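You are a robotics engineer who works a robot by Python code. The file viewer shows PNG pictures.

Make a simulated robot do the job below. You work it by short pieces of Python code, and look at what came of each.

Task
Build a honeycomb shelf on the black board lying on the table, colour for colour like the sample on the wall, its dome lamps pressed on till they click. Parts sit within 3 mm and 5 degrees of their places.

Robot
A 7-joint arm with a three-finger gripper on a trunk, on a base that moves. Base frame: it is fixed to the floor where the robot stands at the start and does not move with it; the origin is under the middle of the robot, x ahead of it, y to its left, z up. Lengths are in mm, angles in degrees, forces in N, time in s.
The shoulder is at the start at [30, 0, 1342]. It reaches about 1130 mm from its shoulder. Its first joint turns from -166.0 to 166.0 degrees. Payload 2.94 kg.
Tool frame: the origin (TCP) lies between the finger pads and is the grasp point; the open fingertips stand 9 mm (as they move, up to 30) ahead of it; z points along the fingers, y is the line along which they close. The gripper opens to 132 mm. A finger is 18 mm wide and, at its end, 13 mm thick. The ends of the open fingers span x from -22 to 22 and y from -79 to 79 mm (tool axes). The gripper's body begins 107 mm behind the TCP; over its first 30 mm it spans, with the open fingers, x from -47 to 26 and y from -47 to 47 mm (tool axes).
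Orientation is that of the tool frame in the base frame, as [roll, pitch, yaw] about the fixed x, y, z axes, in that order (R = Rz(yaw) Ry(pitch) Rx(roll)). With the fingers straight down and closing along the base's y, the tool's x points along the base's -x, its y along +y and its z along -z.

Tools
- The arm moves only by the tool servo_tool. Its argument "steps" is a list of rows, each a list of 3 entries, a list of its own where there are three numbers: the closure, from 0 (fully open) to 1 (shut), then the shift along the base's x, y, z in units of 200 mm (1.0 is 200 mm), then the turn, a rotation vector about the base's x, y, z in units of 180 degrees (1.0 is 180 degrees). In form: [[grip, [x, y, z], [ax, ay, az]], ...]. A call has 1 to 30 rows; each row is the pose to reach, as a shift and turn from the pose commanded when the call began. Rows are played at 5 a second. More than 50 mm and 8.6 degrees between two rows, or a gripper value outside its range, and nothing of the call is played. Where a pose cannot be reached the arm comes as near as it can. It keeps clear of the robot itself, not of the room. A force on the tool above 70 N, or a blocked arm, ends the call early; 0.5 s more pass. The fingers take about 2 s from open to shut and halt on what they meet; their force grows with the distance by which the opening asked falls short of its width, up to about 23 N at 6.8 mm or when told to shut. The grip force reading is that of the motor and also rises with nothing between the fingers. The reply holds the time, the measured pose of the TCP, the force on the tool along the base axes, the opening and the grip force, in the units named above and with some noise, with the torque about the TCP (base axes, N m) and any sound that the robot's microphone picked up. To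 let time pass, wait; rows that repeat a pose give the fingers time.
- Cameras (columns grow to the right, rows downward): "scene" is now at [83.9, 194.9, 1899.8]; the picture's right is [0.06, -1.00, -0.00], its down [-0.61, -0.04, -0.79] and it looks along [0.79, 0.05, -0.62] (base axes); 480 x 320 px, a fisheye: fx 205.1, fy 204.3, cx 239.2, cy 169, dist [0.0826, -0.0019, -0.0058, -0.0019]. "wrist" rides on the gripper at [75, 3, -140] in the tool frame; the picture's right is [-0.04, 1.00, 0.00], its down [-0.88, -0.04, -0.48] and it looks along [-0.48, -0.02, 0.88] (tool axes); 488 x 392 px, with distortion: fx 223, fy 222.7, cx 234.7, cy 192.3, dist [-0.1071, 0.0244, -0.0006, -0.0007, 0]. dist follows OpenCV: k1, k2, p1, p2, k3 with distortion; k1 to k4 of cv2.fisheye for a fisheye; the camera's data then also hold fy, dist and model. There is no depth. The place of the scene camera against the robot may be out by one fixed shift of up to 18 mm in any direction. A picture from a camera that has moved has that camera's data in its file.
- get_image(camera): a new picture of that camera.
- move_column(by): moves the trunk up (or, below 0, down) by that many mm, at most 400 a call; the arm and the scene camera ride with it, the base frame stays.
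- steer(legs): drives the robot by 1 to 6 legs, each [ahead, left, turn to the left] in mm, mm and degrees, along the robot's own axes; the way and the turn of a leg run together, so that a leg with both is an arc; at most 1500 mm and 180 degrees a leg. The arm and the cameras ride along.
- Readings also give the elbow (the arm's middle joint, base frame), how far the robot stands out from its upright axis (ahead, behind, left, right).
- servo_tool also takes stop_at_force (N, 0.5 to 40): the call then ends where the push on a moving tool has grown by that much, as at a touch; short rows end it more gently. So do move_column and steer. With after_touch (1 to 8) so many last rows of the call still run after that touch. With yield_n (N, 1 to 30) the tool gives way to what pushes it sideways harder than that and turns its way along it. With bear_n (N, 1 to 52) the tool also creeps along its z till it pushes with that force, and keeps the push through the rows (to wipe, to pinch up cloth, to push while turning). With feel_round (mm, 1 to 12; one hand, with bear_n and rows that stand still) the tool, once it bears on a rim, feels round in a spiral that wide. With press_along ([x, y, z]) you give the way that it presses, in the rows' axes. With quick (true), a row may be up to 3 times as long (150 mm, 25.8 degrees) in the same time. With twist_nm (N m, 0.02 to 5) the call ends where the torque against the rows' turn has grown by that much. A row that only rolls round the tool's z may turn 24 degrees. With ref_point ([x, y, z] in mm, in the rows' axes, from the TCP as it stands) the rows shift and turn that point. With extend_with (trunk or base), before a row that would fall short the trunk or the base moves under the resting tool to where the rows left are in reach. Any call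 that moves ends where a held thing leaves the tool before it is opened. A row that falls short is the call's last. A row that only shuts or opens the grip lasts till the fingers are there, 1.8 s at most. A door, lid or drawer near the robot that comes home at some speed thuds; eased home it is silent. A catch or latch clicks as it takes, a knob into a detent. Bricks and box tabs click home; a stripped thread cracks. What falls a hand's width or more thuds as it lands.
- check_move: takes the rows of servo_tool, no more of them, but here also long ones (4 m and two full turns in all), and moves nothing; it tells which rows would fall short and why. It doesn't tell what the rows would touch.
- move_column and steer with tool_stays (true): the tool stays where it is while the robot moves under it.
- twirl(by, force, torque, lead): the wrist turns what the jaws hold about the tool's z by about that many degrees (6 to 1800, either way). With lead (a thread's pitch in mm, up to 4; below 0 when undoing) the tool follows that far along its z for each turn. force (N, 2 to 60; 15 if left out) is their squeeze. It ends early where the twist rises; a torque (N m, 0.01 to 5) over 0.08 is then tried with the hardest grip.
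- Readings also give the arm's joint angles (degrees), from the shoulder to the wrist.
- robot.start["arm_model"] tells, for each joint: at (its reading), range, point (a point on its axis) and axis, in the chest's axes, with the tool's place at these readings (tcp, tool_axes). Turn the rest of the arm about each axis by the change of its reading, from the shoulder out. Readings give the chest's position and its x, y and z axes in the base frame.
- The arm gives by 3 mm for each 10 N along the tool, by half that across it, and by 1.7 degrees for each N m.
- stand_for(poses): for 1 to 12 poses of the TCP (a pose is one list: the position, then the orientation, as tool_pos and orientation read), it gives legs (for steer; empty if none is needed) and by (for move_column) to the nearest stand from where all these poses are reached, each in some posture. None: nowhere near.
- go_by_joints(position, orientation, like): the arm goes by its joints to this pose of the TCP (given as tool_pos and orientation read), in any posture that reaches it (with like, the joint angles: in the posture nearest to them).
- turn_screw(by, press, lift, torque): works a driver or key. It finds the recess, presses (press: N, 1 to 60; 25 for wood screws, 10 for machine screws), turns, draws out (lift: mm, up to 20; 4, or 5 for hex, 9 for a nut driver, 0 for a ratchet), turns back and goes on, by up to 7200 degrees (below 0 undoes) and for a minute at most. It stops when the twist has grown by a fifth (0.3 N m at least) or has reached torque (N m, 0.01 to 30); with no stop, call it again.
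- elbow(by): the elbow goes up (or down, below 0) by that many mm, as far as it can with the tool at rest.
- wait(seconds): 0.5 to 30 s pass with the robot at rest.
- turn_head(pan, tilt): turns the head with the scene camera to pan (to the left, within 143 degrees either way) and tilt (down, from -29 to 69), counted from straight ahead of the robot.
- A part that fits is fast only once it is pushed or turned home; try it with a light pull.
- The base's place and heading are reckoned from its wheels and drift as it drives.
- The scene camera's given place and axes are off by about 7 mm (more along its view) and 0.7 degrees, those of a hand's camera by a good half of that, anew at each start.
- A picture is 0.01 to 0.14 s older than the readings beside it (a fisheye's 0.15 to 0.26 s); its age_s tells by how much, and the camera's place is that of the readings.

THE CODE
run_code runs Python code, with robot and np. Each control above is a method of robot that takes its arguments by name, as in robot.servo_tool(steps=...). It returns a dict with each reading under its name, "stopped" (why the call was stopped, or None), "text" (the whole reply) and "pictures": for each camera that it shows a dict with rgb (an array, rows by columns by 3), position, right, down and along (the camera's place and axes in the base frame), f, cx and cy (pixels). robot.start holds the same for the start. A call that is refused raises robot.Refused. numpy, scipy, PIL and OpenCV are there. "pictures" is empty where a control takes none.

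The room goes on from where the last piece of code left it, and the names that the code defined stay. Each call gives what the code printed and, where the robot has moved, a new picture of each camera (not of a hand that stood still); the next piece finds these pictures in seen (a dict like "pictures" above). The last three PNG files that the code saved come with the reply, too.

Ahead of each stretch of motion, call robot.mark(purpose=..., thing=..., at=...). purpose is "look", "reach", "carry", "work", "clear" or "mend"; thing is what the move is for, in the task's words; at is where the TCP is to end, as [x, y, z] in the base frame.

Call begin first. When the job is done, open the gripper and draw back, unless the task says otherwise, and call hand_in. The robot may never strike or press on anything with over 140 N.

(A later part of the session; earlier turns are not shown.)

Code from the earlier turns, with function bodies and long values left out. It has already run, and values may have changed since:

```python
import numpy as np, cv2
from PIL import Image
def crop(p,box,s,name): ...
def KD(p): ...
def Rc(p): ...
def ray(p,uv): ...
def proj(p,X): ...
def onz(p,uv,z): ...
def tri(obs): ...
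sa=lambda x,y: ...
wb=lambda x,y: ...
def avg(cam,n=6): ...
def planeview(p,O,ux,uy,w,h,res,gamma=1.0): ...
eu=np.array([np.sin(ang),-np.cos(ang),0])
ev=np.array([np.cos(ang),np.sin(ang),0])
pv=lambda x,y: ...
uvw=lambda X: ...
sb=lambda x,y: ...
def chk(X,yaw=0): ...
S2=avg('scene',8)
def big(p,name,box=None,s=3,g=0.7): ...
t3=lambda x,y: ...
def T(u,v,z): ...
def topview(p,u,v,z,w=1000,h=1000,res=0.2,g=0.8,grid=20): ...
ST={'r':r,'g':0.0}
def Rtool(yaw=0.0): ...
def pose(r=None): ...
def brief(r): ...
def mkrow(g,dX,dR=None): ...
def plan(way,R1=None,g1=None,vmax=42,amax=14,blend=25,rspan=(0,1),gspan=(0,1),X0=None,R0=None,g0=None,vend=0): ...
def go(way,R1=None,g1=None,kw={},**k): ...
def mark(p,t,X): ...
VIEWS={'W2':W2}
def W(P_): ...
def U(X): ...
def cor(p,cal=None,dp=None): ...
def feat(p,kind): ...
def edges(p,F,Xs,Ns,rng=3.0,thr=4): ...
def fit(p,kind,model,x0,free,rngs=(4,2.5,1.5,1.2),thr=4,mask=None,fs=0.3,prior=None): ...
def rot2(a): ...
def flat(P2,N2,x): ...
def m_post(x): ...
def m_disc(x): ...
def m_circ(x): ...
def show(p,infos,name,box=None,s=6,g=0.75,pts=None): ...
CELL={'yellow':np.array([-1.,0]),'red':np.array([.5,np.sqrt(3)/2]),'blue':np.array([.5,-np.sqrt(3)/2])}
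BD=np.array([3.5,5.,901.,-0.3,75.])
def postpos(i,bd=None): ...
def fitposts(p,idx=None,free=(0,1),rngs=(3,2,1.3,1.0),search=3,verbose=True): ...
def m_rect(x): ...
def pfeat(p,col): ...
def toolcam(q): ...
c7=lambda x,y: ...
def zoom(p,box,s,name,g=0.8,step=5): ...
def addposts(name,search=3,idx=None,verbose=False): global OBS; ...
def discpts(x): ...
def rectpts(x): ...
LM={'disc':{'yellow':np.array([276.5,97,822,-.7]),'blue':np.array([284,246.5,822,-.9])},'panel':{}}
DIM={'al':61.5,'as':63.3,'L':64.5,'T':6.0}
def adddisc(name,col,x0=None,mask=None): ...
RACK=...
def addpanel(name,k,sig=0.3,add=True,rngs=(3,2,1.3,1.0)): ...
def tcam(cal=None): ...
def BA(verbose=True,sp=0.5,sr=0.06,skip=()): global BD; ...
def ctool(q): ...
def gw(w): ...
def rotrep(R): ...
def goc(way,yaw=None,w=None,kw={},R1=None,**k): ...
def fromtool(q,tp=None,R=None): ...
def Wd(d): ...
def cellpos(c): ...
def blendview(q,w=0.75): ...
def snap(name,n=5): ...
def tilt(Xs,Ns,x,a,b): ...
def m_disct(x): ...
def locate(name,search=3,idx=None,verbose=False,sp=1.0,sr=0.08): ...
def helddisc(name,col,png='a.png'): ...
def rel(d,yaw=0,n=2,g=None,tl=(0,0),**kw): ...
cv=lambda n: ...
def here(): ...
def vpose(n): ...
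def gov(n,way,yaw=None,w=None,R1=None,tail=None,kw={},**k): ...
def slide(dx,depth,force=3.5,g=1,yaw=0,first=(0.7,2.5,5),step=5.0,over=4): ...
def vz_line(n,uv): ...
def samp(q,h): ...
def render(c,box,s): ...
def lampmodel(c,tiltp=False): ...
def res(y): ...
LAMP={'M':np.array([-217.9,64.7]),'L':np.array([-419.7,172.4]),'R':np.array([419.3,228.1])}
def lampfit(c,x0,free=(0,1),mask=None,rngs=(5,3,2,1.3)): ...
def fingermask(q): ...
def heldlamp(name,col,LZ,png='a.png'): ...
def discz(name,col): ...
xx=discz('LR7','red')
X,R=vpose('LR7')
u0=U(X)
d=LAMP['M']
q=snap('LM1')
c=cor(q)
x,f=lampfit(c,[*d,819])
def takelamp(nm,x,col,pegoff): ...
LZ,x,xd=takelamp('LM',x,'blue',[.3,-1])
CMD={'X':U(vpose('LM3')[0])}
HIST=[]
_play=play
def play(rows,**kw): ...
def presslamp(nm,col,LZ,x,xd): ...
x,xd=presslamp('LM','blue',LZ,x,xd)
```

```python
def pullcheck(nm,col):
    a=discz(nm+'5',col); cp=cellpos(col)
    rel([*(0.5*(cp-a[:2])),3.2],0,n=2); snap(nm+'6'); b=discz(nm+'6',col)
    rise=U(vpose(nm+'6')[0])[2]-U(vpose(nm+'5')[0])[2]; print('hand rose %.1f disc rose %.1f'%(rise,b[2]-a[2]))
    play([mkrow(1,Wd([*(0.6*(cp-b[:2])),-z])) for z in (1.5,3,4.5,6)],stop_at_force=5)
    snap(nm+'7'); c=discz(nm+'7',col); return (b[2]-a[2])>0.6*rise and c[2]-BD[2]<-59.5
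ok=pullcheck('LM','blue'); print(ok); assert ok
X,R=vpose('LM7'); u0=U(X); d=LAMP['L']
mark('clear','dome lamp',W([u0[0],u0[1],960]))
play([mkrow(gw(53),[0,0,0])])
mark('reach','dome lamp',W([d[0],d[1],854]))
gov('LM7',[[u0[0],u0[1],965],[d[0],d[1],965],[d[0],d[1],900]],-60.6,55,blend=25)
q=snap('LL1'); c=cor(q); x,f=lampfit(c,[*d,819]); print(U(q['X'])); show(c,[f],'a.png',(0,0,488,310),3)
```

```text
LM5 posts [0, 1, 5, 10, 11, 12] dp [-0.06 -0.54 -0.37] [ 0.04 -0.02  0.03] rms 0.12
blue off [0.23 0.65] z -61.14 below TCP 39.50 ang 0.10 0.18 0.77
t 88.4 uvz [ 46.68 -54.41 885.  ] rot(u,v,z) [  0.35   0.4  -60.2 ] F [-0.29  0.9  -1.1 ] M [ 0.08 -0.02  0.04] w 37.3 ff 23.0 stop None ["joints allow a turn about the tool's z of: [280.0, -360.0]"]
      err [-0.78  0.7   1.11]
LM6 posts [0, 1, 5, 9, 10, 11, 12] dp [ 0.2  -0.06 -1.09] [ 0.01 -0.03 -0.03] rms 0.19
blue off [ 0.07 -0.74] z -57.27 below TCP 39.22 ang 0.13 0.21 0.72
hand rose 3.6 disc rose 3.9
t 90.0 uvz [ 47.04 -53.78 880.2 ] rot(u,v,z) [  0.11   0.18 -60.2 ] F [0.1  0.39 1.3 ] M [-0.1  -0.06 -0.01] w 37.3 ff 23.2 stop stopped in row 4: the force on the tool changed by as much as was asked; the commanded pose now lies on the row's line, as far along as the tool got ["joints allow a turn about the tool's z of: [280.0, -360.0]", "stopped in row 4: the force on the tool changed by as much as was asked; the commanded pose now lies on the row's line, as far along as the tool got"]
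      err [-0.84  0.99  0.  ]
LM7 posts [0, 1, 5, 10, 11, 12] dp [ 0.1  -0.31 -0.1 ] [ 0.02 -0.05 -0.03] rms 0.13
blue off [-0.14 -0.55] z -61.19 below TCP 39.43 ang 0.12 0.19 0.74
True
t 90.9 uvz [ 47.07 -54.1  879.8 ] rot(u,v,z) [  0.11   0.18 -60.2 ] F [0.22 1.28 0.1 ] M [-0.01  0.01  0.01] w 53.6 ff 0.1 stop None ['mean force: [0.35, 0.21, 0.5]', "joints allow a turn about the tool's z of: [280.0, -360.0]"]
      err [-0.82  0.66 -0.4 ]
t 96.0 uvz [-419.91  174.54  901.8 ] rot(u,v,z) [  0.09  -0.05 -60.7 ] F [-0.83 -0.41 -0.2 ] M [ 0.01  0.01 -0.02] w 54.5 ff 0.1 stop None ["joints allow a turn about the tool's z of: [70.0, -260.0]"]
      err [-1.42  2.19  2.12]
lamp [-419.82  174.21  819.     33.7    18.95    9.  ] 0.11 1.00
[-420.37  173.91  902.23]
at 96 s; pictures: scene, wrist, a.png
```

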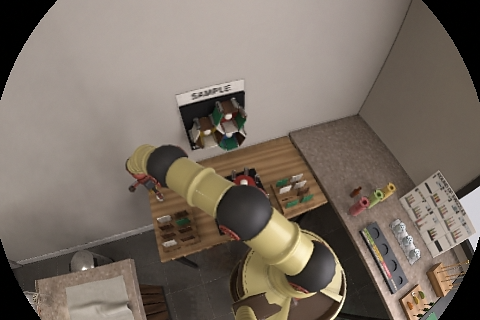

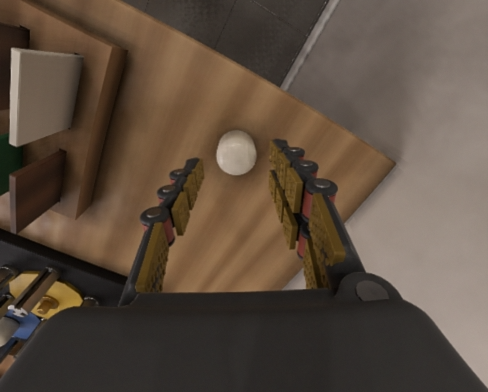

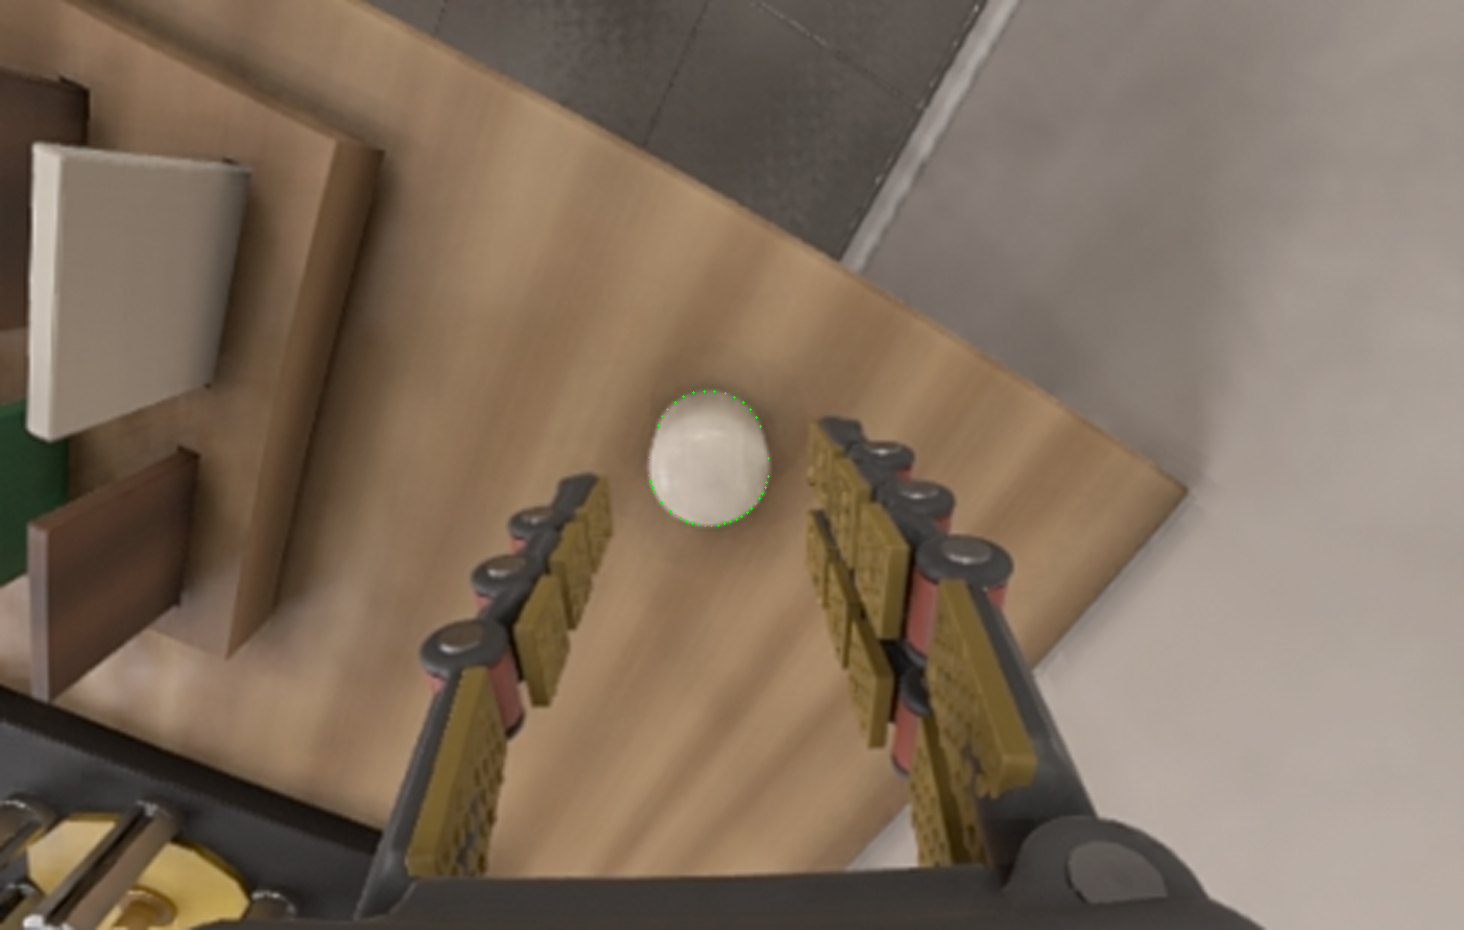

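```python
def bias(keep=0.25):
    E=np.array([h['act']-h['cmd'] for h in HIST[-8:]]); w=0.7**np.arange(len(E))[::-1]; b=(E*w[:,None]).sum(0)/w.sum()
    return b+keep*(E[-1]-b)
def gob(way,yaw=None,w=None,tail=None,kw={},keep=0.1,**k):
    X0=W(CMD['X']+bias(keep)); R0=here()[1]; R1=R0 if yaw is None else Rtool(yaw)
    rows=plan([W(p) for p in way],R1,None if w is None else gw(w),X0=X0,R0=R0,**k)
    if tail is not None: rows.append([float(tail),rows[-1][1],rows[-1][2]])
    assert len(rows)<=30,len(rows)
    return play(rows,**kw)
def takelamp(nm,x,col,pegoff):
    r=gob([[x[0],x[1],878],[x[0],x[1],854.5]],-60.6,47,tail=1,vmax=16,amax=6,gspan=(.5,1))
    assert 35<r['gripper_width']<39
    q=snap(nm+'2'); x,f=lampfit(cor(q),[*U(q['X'])[:2],819]); u0=U(q['X']); LZ=u0[2]-819; off=x[:2]-u0[:2]; c=cellpos(col)+pegoff-off
    mark('carry','dome lamp',W([*c,883]))
    gob([[u0[0],u0[1],965],[c[0],c[1],965],[c[0],c[1],861.3+7+LZ]],-60.6,blend=25)
    snap(nm+'3'); x,xd=heldlamp(nm+'3',col,LZ); return LZ,x,xd
LZ,x,xd=takelamp('LL',x,'yellow',[.1,.4])
```

```text
t 98.8 uvz [-418.9   173.67  852.6 ] rot(u,v,z) [  0.18  -0.11 -60.7 ] F [-0.15 -0.17  0.1 ] M [-0.01  0.   -0.01] w 37.2 ff 22.7 stop None ["joints allow a turn about the tool's z of: [70.0, -260.0]"]
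      err [-0.31  1.25 -1.31]
lamp [-420.75  173.25  819.     33.7    18.95    9.  ] 0.17 1.00
t 102.7 uvz [-66.59  11.59 898.8 ] rot(u,v,z) [ -0.09   0.05 -60.7 ] F [ 0.37  0.63 -0.7 ] M [-0.04  0.01 -0.01] w 37.2 ff 23.0 stop None ["joints allow a turn about the tool's z of: [100.0, -240.0]"]
      err [-2.12 -0.33 -2.3 ]
LL3 posts [0, 2, 3, 4, 5, 11, 12] dp [ 0.75 -0.76  0.17] [ 0.   -0.07  0.01] rms 0.14
disc off [0.95 0.65] ang 0.035195357688564965 0.27 0.75
lamp [-68.13   9.94 866.17  33.7   18.95   9.  ] 0.19 0.91
lamp - peg [-1.64 -2.57] bottom over peg top 4.920973762355061 in tool [-1.61 -0.58]
at 103 s; pictures: scene, wrist, a.png
```

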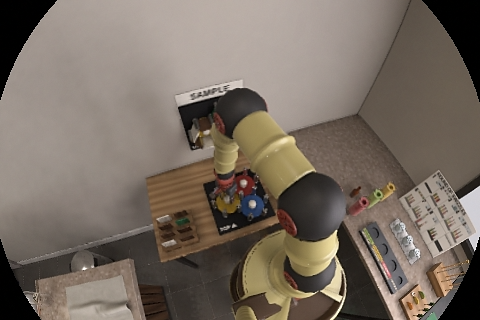

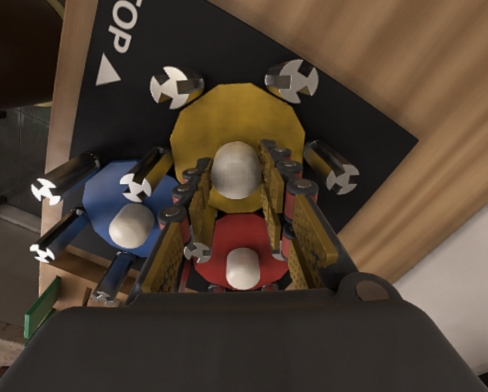

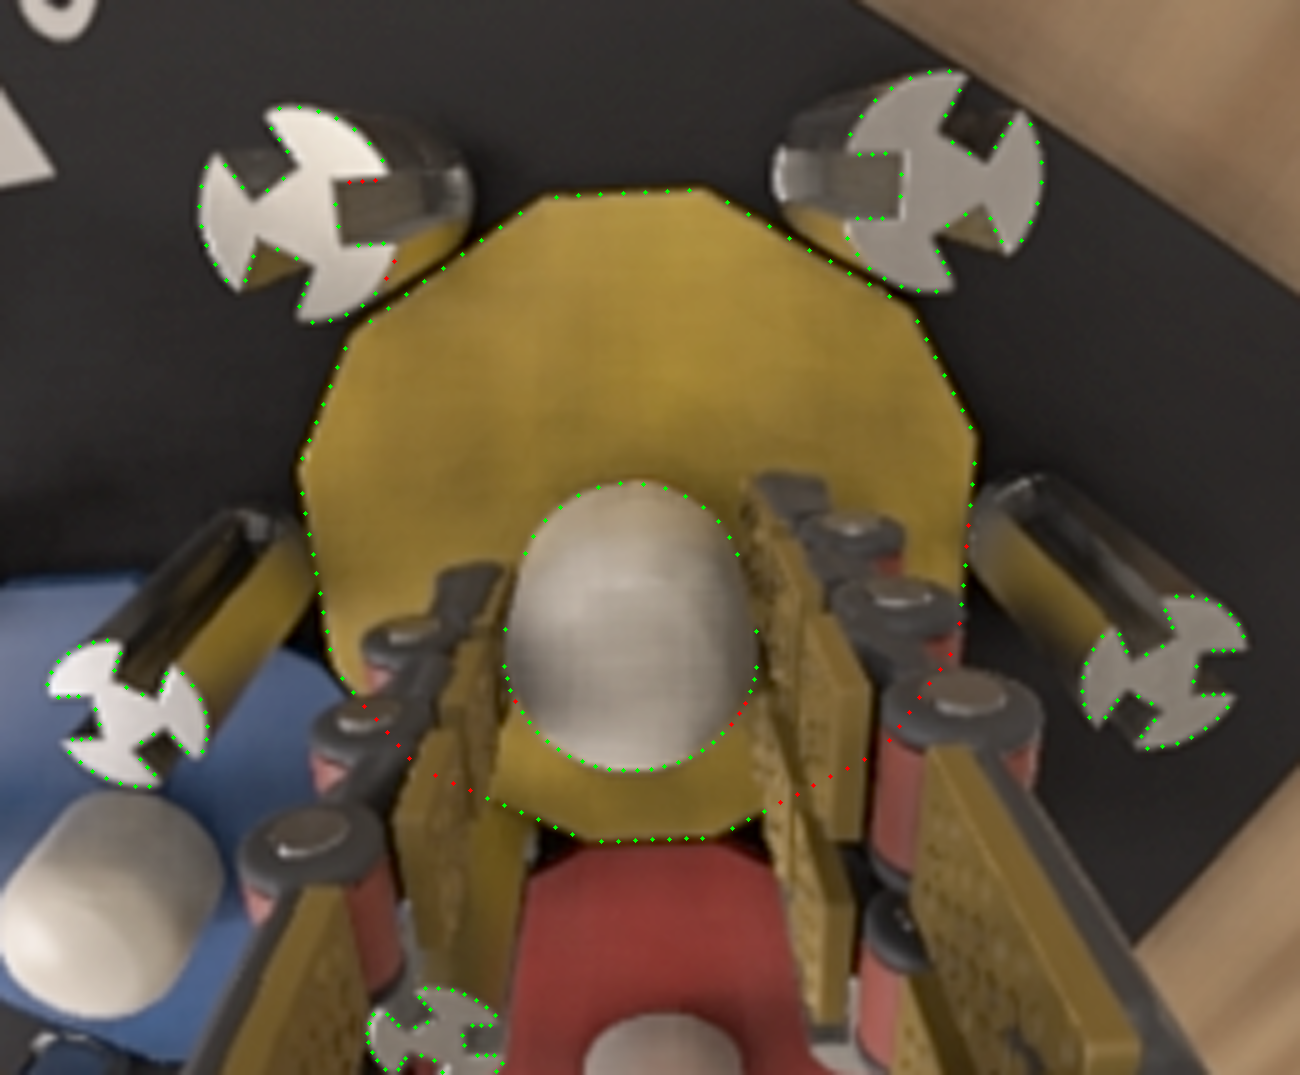

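```python
x,xd=presslamp('LL','yellow',LZ,x,xd)
if 'snap' in ST['r']['text']:
    ok=pullcheck('LL','yellow'); print(ok)
```

```text
t 103.4 uvz [-64.3   14.93 898.6 ] rot(u,v,z) [ -0.   -0.  -60.7] F [ 0.07  0.7  -0.6 ] M [ 0.01 -0.01  0.  ] w 37.2 ff 22.8 stop None ["joints allow a turn about the tool's z of: [100.0, -240.0]"]
      err [-0.14  0.93 -0.38]
LL4 posts [0, 2, 3, 4, 5, 11, 12] dp [-0.19 -0.95 -0.52] [ 0.03 -0.05  0.01] rms 0.08
disc off [1.03 0.66] ang 0.14344275196057704 0.26 0.75
lamp [-65.96  12.91 865.49  33.7   18.95   9.  ] 0.23 0.95
lamp - peg [0.45 0.39] bottom over peg top 4.240676241913093 in tool [-1.72 -0.6 ]
t 106.4 uvz [-64.43  12.38 880.  ] rot(u,v,z) [ -0.05  -0.09 -60.7 ] F [-1.07 -2.62  2.1 ] M [0.03 0.04 0.05] w 37.2 ff 23.0 stop stopped in row 12: the force on the tool changed by as much as was asked; the commanded pose now lies on the row's line, as far along as the tool got ["joints allow a turn about the tool's z of: [100.0, -240.0]", 'heard: snap', "stopped in row 12: the force on the tool changed by as much as was asked; the commanded pose now lies on the row's line, as far along as the tool got"]
      err [-0.68 -0.12  0.  ]
LL5 posts [0, 2, 3, 4, 5, 11, 12] dp [-0.33 -0.14 -0.32] [ 0.02 -0.05  0.04] rms 0.16
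disc off [1.15 0.81] ang 0.21000679424730445 0.24 0.77
lamp [-66.94  12.39 847.27  33.7   18.95   9.  ] 0.13 0.91
lamp - peg [-0.65 -0.28] bottom over peg top -13.984861167289296 in tool [-1.7  -0.61]
LL5 posts [0, 2, 3, 4, 5, 11, 12] dp [-0.33 -0.14 -0.32] [ 0.02 -0.05  0.04] rms 0.16
yellow off [1.17 0.8 ] z -61.13 below TCP 39.66 ang 0.22 0.18 0.77
t 107.2 uvz [-65.08  12.65 883.5 ] rot(u,v,z) [ -0.04   0.14 -60.7 ] F [ 0.53 -1.58 -1.2 ] M [-0.04  0.02  0.01] w 37.2 ff 22.7 stop None ["joints allow a turn about the tool's z of: [100.0, -240.0]"]
      err [-0.46  0.63 -0.34]
LL6 posts [0, 2, 3, 4, 5, 11, 12] dp [-0.11 -0.27 -0.72] [ 0.01 -0.03 -0.02] rms 0.13
yellow off [1.01 0.88] z -58.73 below TCP 39.72 ang 0.33 0.19 0.78
hand rose 2.5 disc rose 2.4
t 108.4 uvz [-65.57  13.19 880.5 ] rot(u,v,z) [ -0.09   0.05 -60.7 ] F [-0.7  -0.34 -0.9 ] M [ 0.02 -0.    0.01] w 37.2 ff 23.4 stop stopped in row 4: the force on the tool changed by as much as was asked; the commanded pose now lies on the row's line, as far along as the tool got ["joints allow a turn about the tool's z of: [100.0, -240.0]", "stopped in row 4: the force on the tool changed by as much as was asked; the commanded pose now lies on the row's line, as far along as the tool got"]
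      err [-0.39  0.72  0.  ]
LL7 posts [0, 1, 2, 3, 4, 5, 11, 12] dp [-0.45 -0.23 -0.47] [ 0.   -0.08 -0.01] rms 0.13
yellow off [0.29 0.67] z -61.05 below TCP 39.58 ang 0.15 0.18 0.76
True
at 108 s; pictures: scene, wrist, a.png
```

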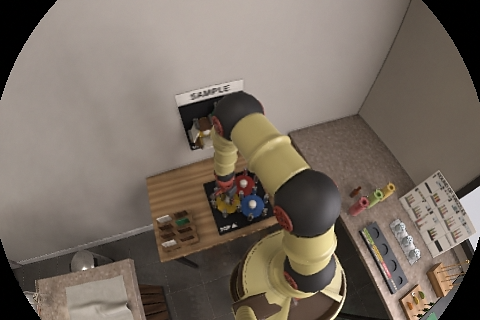

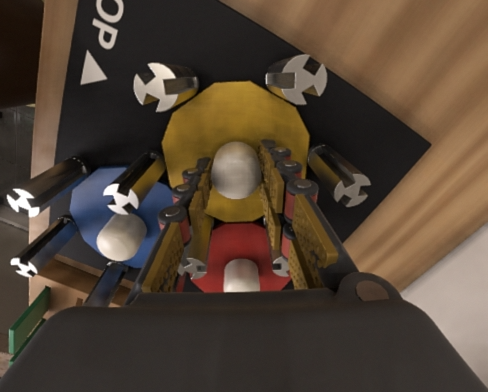

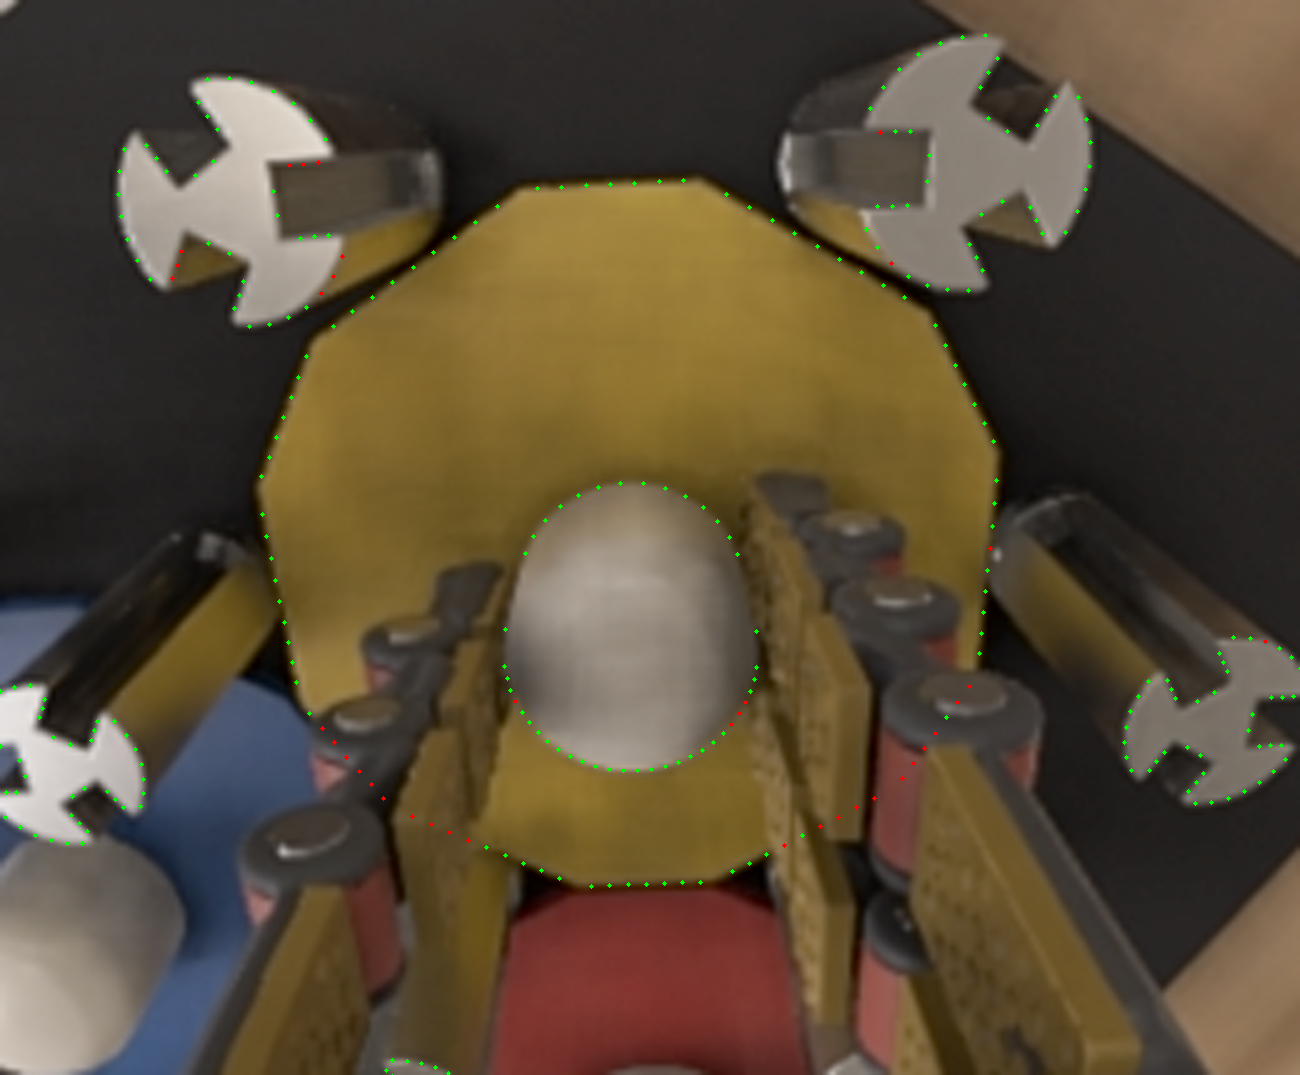

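```python
u0=U(vpose('LL7')[0]); mark('clear','dome lamp',W([u0[0],u0[1],975]))
play([mkrow(gw(53),[0,0,0])]); snap('LL8'); locate('LL8'); print('moved by',U(vpose('LL8')[0])-u0)
BA(sp=0.55,skip=('Y5b','Y6','R3b'))
for n in ('R1','Y4','LM1','LL1'): pass
a=topview(cv('R1'),-355,-20,906,600,700,0.35,0.7); b=topview(cv('Y4'),-355,-20,906,600,700,0.35,0.7)
Image.fromarray(np.hstack([a,b])).save('a.png')
Image.fromarray(topview(S2,-355,-30,906,800,800,0.35,0.7)).save('b.png')
```

```text
t 109.6 uvz [-65.33  12.51 878.8 ] rot(u,v,z) [ -0.14  -0.04 -60.7 ] F [ 0.05  0.19 -0.7 ] M [-0.02  0.   -0.02] w 53.1 ff 0.0 stop None ['mean force: [0.02, -0.01, -0.5]', "joints allow a turn about the tool's z of: [100.0, -240.0]"]
      err [ 0.04  0.37 -1.05]
LL8 posts [0, 1, 2, 3, 4, 5, 11, 12] dp [-0.26  0.31  0.48] [-0.01 -0.1  -0.01] rms 0.07
moved by [ 0.61  0.19 -0.1 ]
cal r [-0.4  -0.34 -0.1 ] [0.02 0.03 0.04] t [ 0.28  3.62 -0.29] [0.16 0.62 1.21]
board [  7.72  11.35 901.66  -0.61  74.94] [0.17 0.19 1.34 0.05 0.07]
zd,al,zp,L,tips [822.86  62.24 905.83  63.75   9.26  29.36   0.21] [1.38 0.12 1.74 0.38 1.26 1.4  0.23]
{'yellow': array([278.59, 103.51, 822.86,  -0.91]), 'blue': array([286.81, 255.83, 822.86,  -0.81]), 'red': array([-314.92,  122.79,  822.86,   -0.71])}
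B1 6 rms 0.05 [ 0.42 -0.28  0.22 -0.01 -0.02 -0.02]
B2 7 rms 0.05 [ 0.33 -0.19  0.51 -0.01 -0.01 -0.03]
B3 7 rms 0.05 [ 0.17  0.01 -0.01  0.01 -0.01 -0.01]
B4 6 rms 0.05 [-0.01 -0.11 -0.35 -0.01 -0.    0.03]
B5 6 rms 0.07 [ 0.23  0.17  0.06 -0.01  0.   -0.  ]
LL3 7 rms 0.14 [-0.18 -0.75  0.46 -0.01 -0.03 -0.  ]
LL4 7 rms 0.08 [-0.59  0.1  -0.21  0.03 -0.01  0.01]
LL5 7 rms 0.15 [ 0.16  0.42 -0.    0.01 -0.01  0.03]
LL6 7 rms 0.13 [ 0.06  0.17 -0.4   0.    0.01 -0.02]
LL7 8 rms 0.12 [ 0.06  0.5  -0.14  0.01 -0.03 -0.02]
LL8 8 rms 0.07 [ 0.64  0.45  0.8  -0.   -0.04 -0.01]
LM3 6 rms 0.11 [-0.07  0.04  0.09 -0.03  0.01 -0.04]
LM4 6 rms 0.16 [-0.2   0.79 -0.55  0.    0.02 -0.04]
LM5 6 rms 0.11 [-0.16  0.13 -0.09  0.02 -0.    0.02]
LM6 7 rms 0.18 [ 0.34 -0.04 -0.81 -0.   -0.01 -0.03]
LM7 6 rms 0.10 [ 0.1   0.02  0.17  0.01 -0.02 -0.02]
LR3 6 rms 0.13 [-0.07 -0.13  0.08 -0.02 -0.    0.03]
LR4 5 rms 0.16 [-1.23 -0.54 -0.21 -0.02  0.01  0.05]
LR5 6 rms 0.15 [ 0.31  0.08  0.38 -0.01 -0.01  0.02]
LR6 6 rms 0.16 [-0.15 -0.93 -0.67 -0.02 -0.01  0.04]
LR7 5 rms 0.14 [-0.34 -0.53 -0.37 -0.01 -0.   -0.02]
R1 6 rms 0.11 [-0.46 -0.53  0.57 -0.03  0.02  0.02]
R3 6 rms 0.10 [ 0.07  0.1  -0.01 -0.   -0.01  0.09]
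R4 6 rms 0.10 [ 0.53  0.37  0.45  0.02 -0.02  0.07]
R5 4 rms 0.05 [-0.22  0.15 -0.05  0.04  0.02 -0.07]
W1 16 rms 0.10 [-1.46 -1.22  0.08  0.02  0.03 -0.26]
W2 30 rms 0.12 [-0.01  0.36  0.05  0.    0.02 -0.03]
Y1 19 rms 0.17 [ 0.24 -0.13 -0.22  0.02 -0.03  0.01]
Y10 6 rms 0.10 [-0.45 -0.04 -0.51  0.03  0.03 -0.01]
Y2 6 rms 0.06 [-0.15 -0.15  0.43 -0.01  0.    0.02]
Y4 20 rms 0.26 [ 0.24  0.9  -0.01 -0.07  0.01 -0.04]
Y5 8 rms 0.07 [ 0.54  0.06  0.96 -0.03 -0.    0.01]
Y7 8 rms 0.05 [-0.25  0.12 -0.13 -0.05  0.03 -0.04]
Y8 8 rms 0.09 [-0.41 -0.1  -0.36 -0.02  0.05  0.05]
Y9 7 rms 0.08 [ 0.21 -0.53 -0.04 -0.01 -0.01 -0.02]
tip0 6 rms 0.22 
tip1 6 rms 0.40
at 110 s; pictures: scene, wrist, a.png, b.png
```

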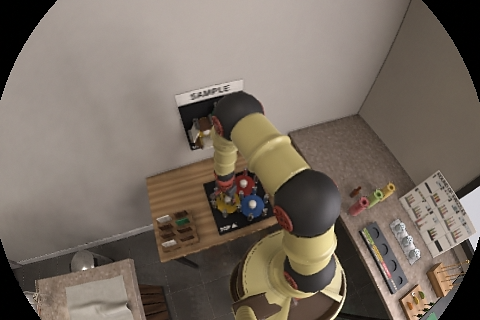

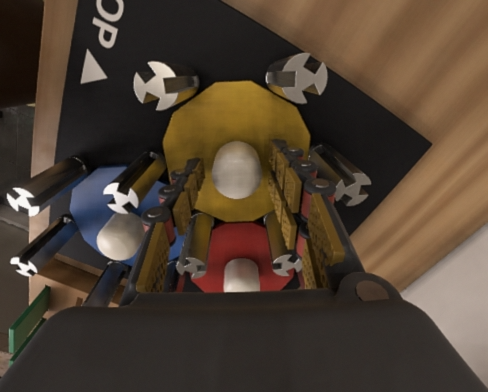

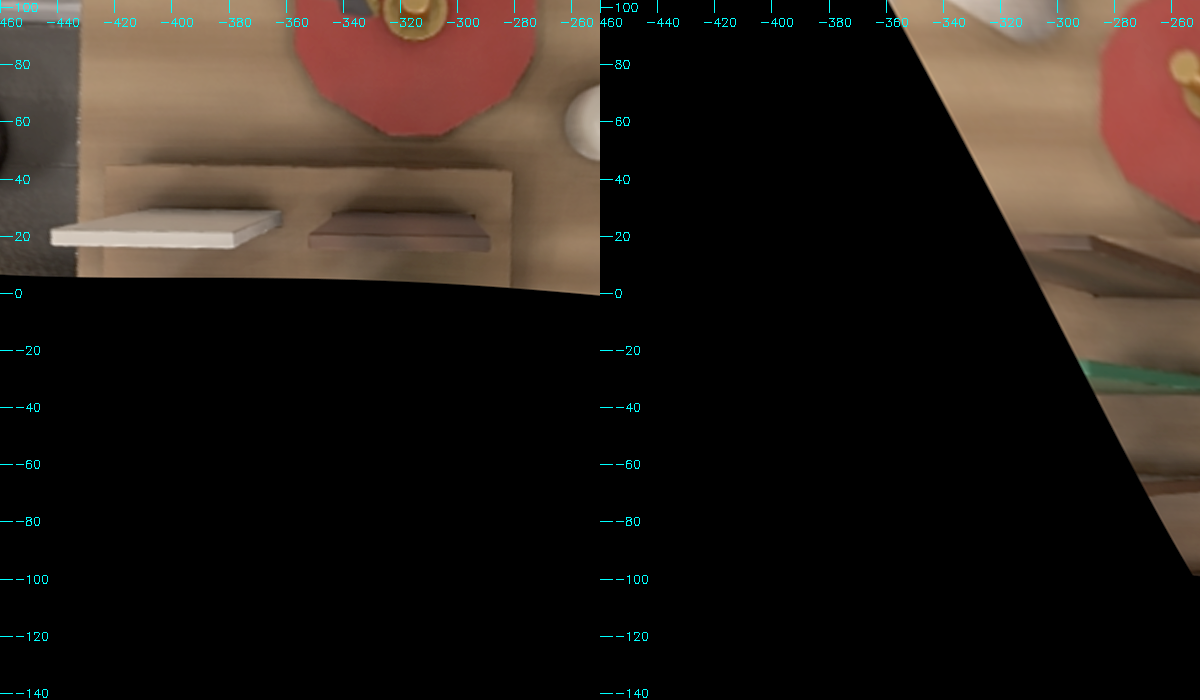

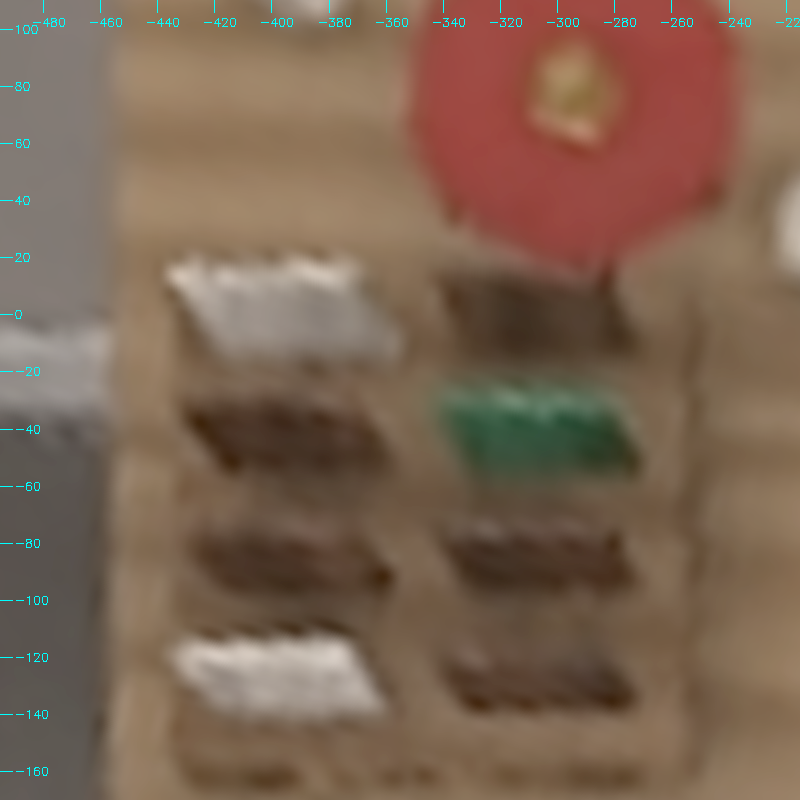

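```python
LCOL={'L3a':'white','L2a':'brown','L1a':'brown','L0a':'white','L3b':'brown','L2b':'green','L1b':'brown','L0b':'brown'}
for k,col in LCOL.items():
    row=int(k[1]); q=np.array([-365.4,18.5])+rot2(-.7)@[(-45.2 if k[2]=='a' else 45.2),-(3-row)*44.5]
    RACK[k]=(col,*q); LM['panel'][k]=np.array([q[0],q[1],905.8,-.7])
DIM['T']=5.4
for k in ('L3a','L3b'): x,f=addpanel('R1',k,add=False)
d=LM['panel']['L3a']; u0=U(vpose('LL8')[0])
mark('reach','white panel',W([d[0],d[1],914]))
gob([[u0[0],u0[1],975],[d[0],d[1],975],[d[0],d[1],955]],-90.7,24,blend=25,rspan=(.2,.95),gspan=(.25,.8))
q=snap('P1a'); big(q,'a.png')
```

```text
R1 L3a [-410.65   19.58  905.8    -0.83   63.61    5.26] rms 0.15 frac 1.00
R1 L3b [-319.79   18.08  905.8    -0.81   64.1     4.93] rms 0.19 frac 0.86
t 112.9 uvz [-409.59   19.68  954.5 ] rot(u,v,z) [  0.   -0.  -90.7] F [1.07 0.14 0.6 ] M [-0.01 -0.02  0.01] w 24.2 ff 0.1 stop None ["joints allow a turn about the tool's z of: [30.0, -300.0]"]
      err [ 0.25  1.44 -0.65]
at 113 s; pictures: scene, wrist, a.png
```

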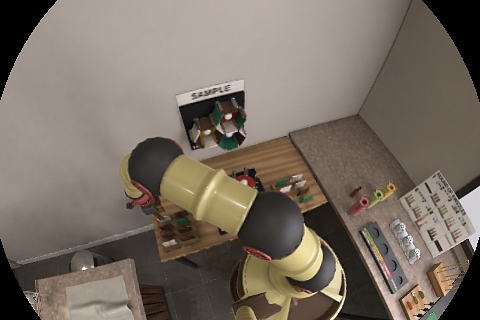

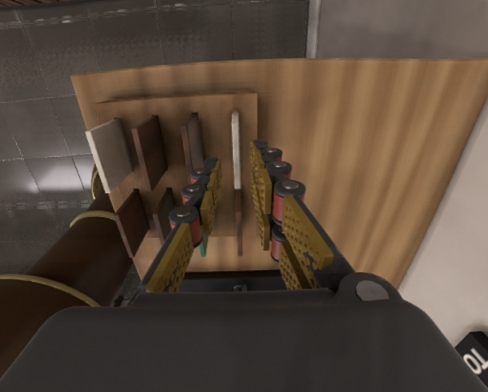

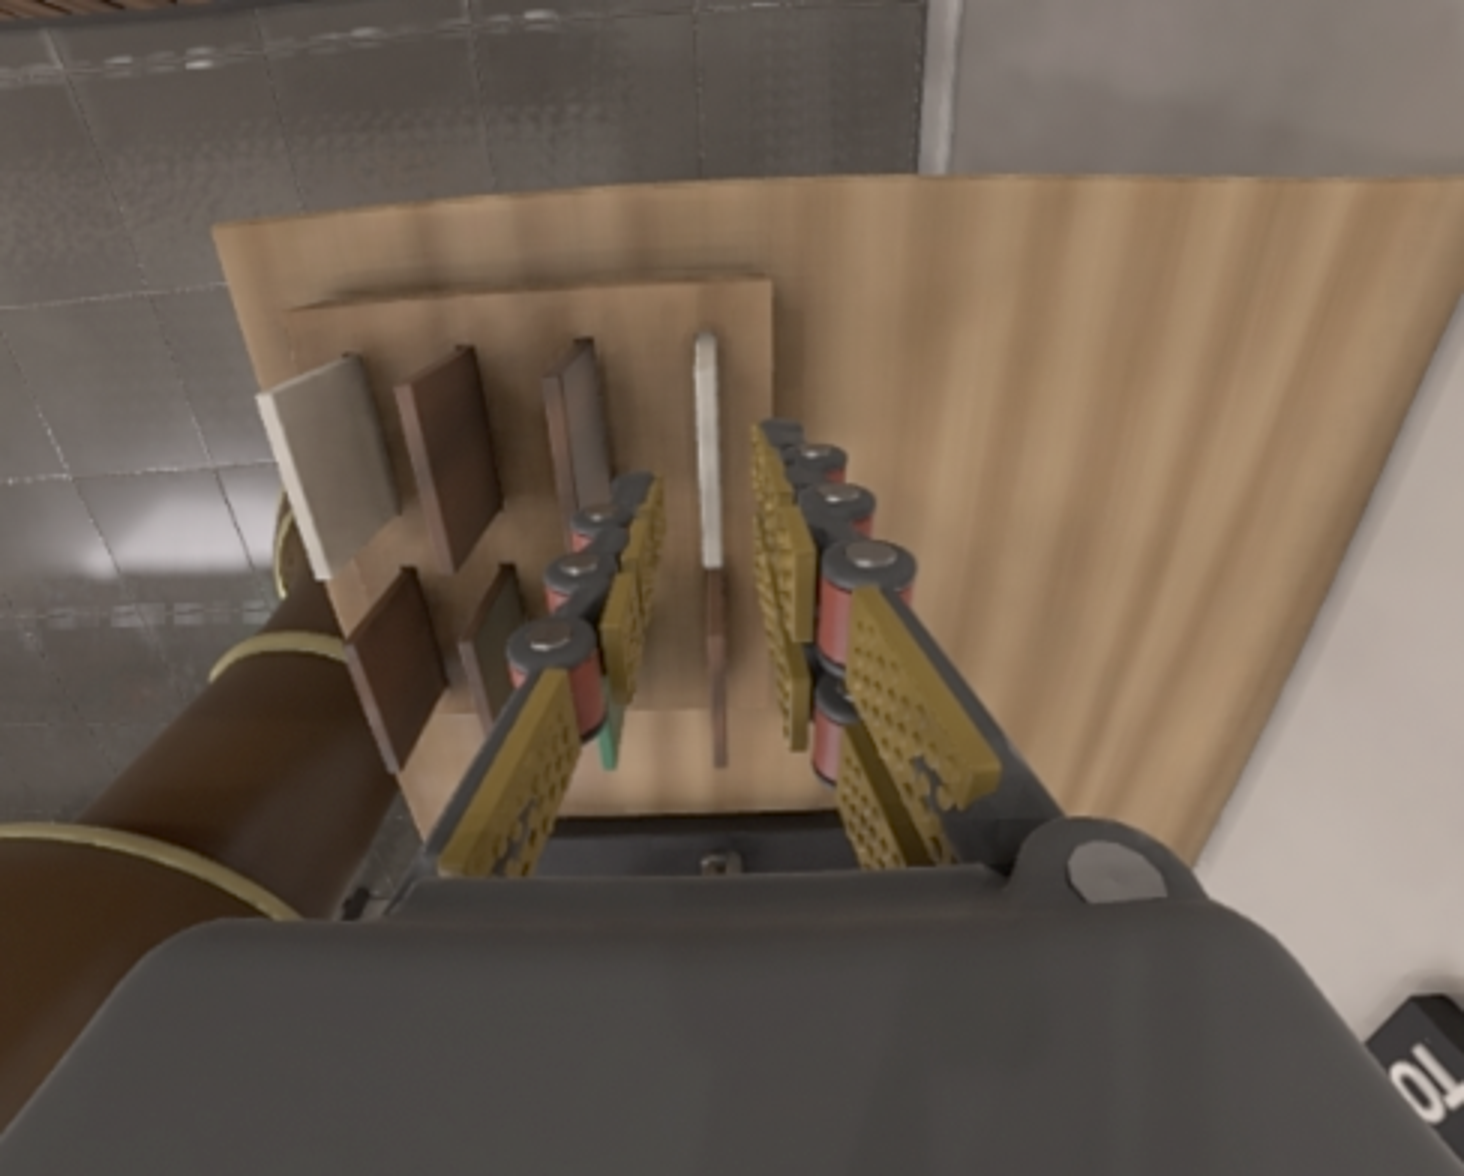

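```python
DIM['T']=5.1
c=cor(VIEWS['P1a']); infs=[]
for k in ('L3a','L0a','L1a','L3b','L1b','L0b'):
    x,f=addpanel('P1a',k,add=False,rngs=(2.5,1.5,1.0)); print('   diff',x[:4]-LM['panel'][k]); infs.append(f)
show(c,infs,'a.png',(75,95,265,270),7); print(U(VIEWS['P1a']['X']))
```

```text
P1a L3a [-410.5    20.11  905.8    -1.     63.11    5.81] rms 0.11 frac 1.00
   diff [ 0.1   1.05  0.   -0.3 ]
P1a L0a [-413.19 -111.75  905.8    -0.98   63.32    5.42] rms 0.08 frac 1.00
   diff [-0.96  2.69  0.   -0.28]
P1a L1a [-412.18  -67.97  905.8    -1.24   62.64    5.42] rms 0.16 frac 1.00
   diff [-0.49  1.97  0.   -0.54]
P1a L3b [-319.68   17.47  905.8    -2.95   65.22    5.66] rms 0.25 frac 0.89
   diff [ 0.53 -0.48  0.   -2.25]
P1a L1b [-324.78  -69.92  905.8    -1.94   58.07    5.63] rms 0.27 frac 0.75
   diff [-3.49  1.13  0.   -1.24]
P1a L0b [-322.9  -113.49  905.8    -0.99   63.36    5.27] rms 0.15 frac 0.97
   diff [-1.07  2.05  0.   -0.29]
[-410.     19.98  954.93]
at 113 s; pictures: a.png
```

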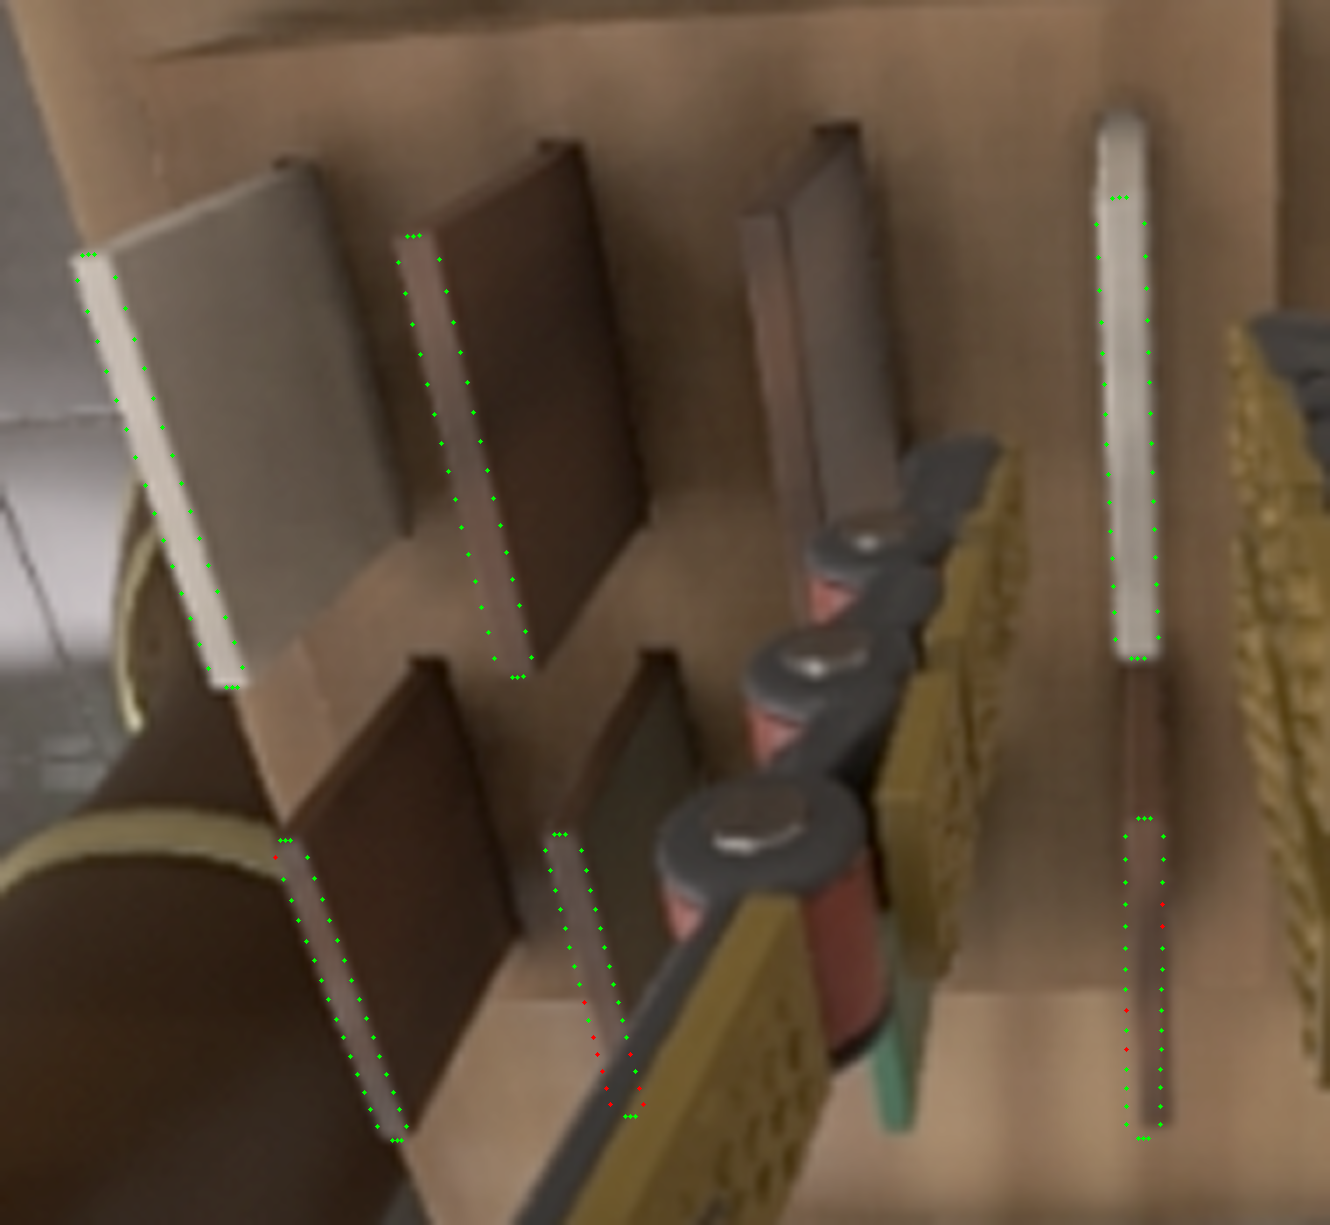

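```python
for k,col in LCOL.items():
    row=int(k[1]); q=np.array([-410.55,19.9])+rot2(-1.0)@[(0 if k[2]=='a' else 90.2),-(3-row)*44.0]
    LM['panel'][k]=np.array([q[0],q[1],905.9,-1.0])
d=LM['panel']['L3a']
r=gob([[d[0],d[1],935],[d[0],d[1],914]],-91.0,15,tail=1,vmax=16,amax=6,gspan=(.4,1))
q=snap('P1b'); print(U(q['X'])); zoom(q,(190,95,285,230),9,'a.png',0.7,10)
```

```text
t 115.1 uvz [-411.21   20.19  915.2 ] rot(u,v,z) [  0.23  -0.24 -90.8 ] F [ 0.22 -0.36  3.  ] M [ 0.04 -0.02 -0.03] w 5.9 ff 22.2 stop None ["joints allow a turn about the tool's z of: [30.0, -300.0]"]
      err [-1.73  1.31  0.75]
[-412.16   20.36  915.37]
at 115 s; pictures: scene, wrist, a.png
```

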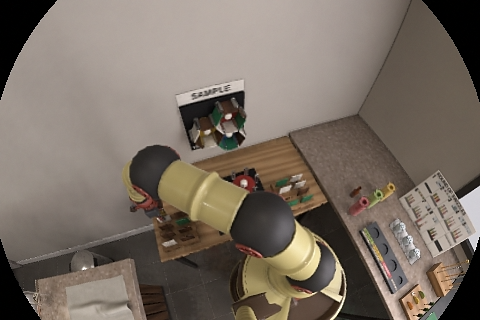

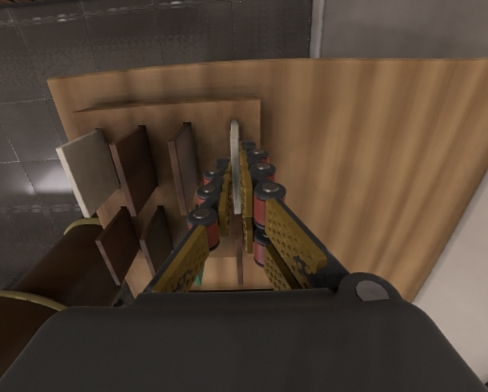

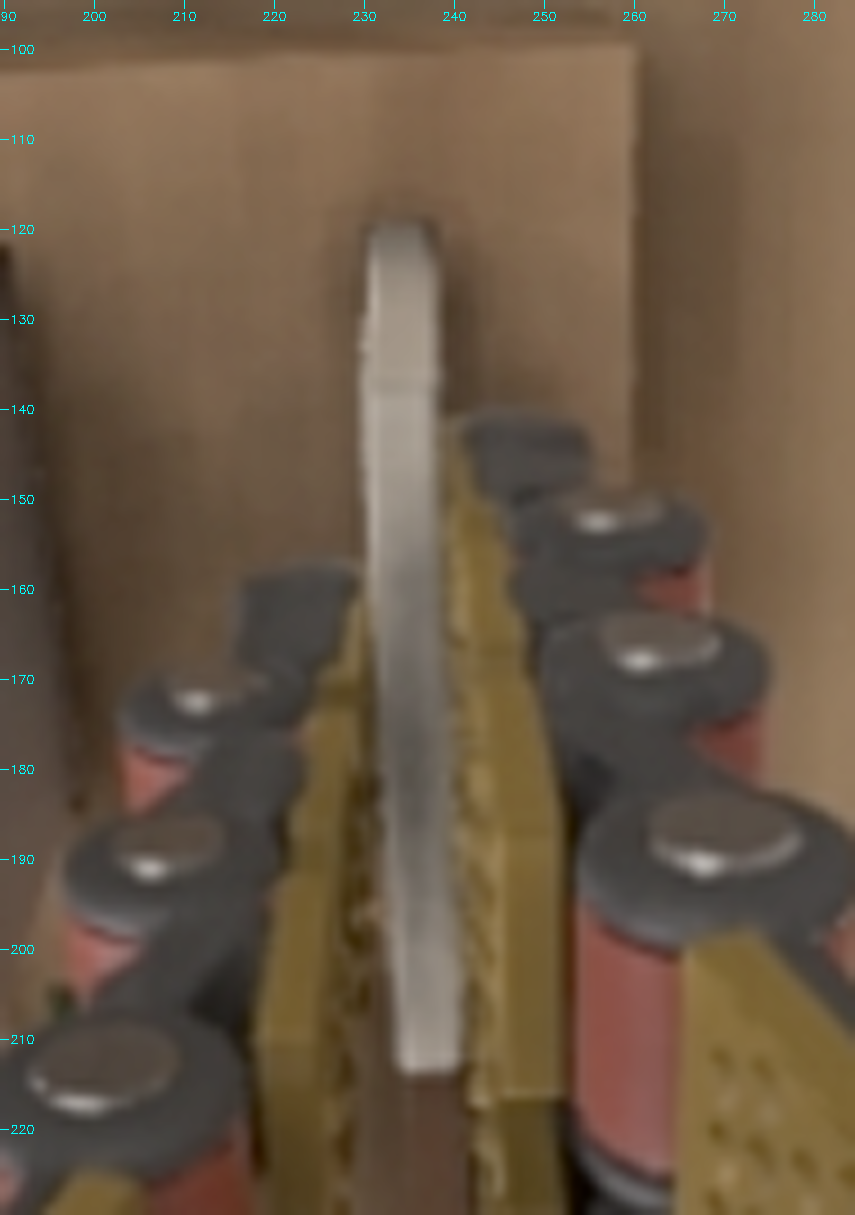

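```python
def slot(s):
    cell,k=s; c=CELL[cell]+rot2(60*k+30)@[np.sqrt(3)/2,0]; q=rot2(BD[3])@c*BD[4]+BD[:2]; return q,(60*k+120)%180+BD[3]
u0=U(q['X']); off=d[:2]-u0[:2]; sp,sa=slot(('yellow',4)); c=sp-off
mark('carry','white panel',W([*c,930]))
gob([[u0[0],u0[1],950],[u0[0],u0[1],1025],[c[0],c[1],1025],[c[0],c[1],1006]],sa-90,blend=25,amax=12)
q=snap('P1c'); print(U(q['X']),sp); big(q,'a.png'); zoom(q,(190,70,285,230),8,'b.png',0.7,10)
```

```text
t 119.2 uvz [ -69.97  -50.68 1005.  ] rot(u,v,z) [  0.08  -0.08 -90.7 ] F [-0.27  0.17 -0.5 ] M [-0.04 -0.01  0.01] w 5.9 ff 22.3 stop None ["joints allow a turn about the tool's z of: [70.0, -270.0]"]
      err [-1.6   2.91 -1.07]
[ -70.34  -50.35 1005.01] [-67.91 -52.75]
at 119 s; pictures: scene, wrist, a.png, b.png
```

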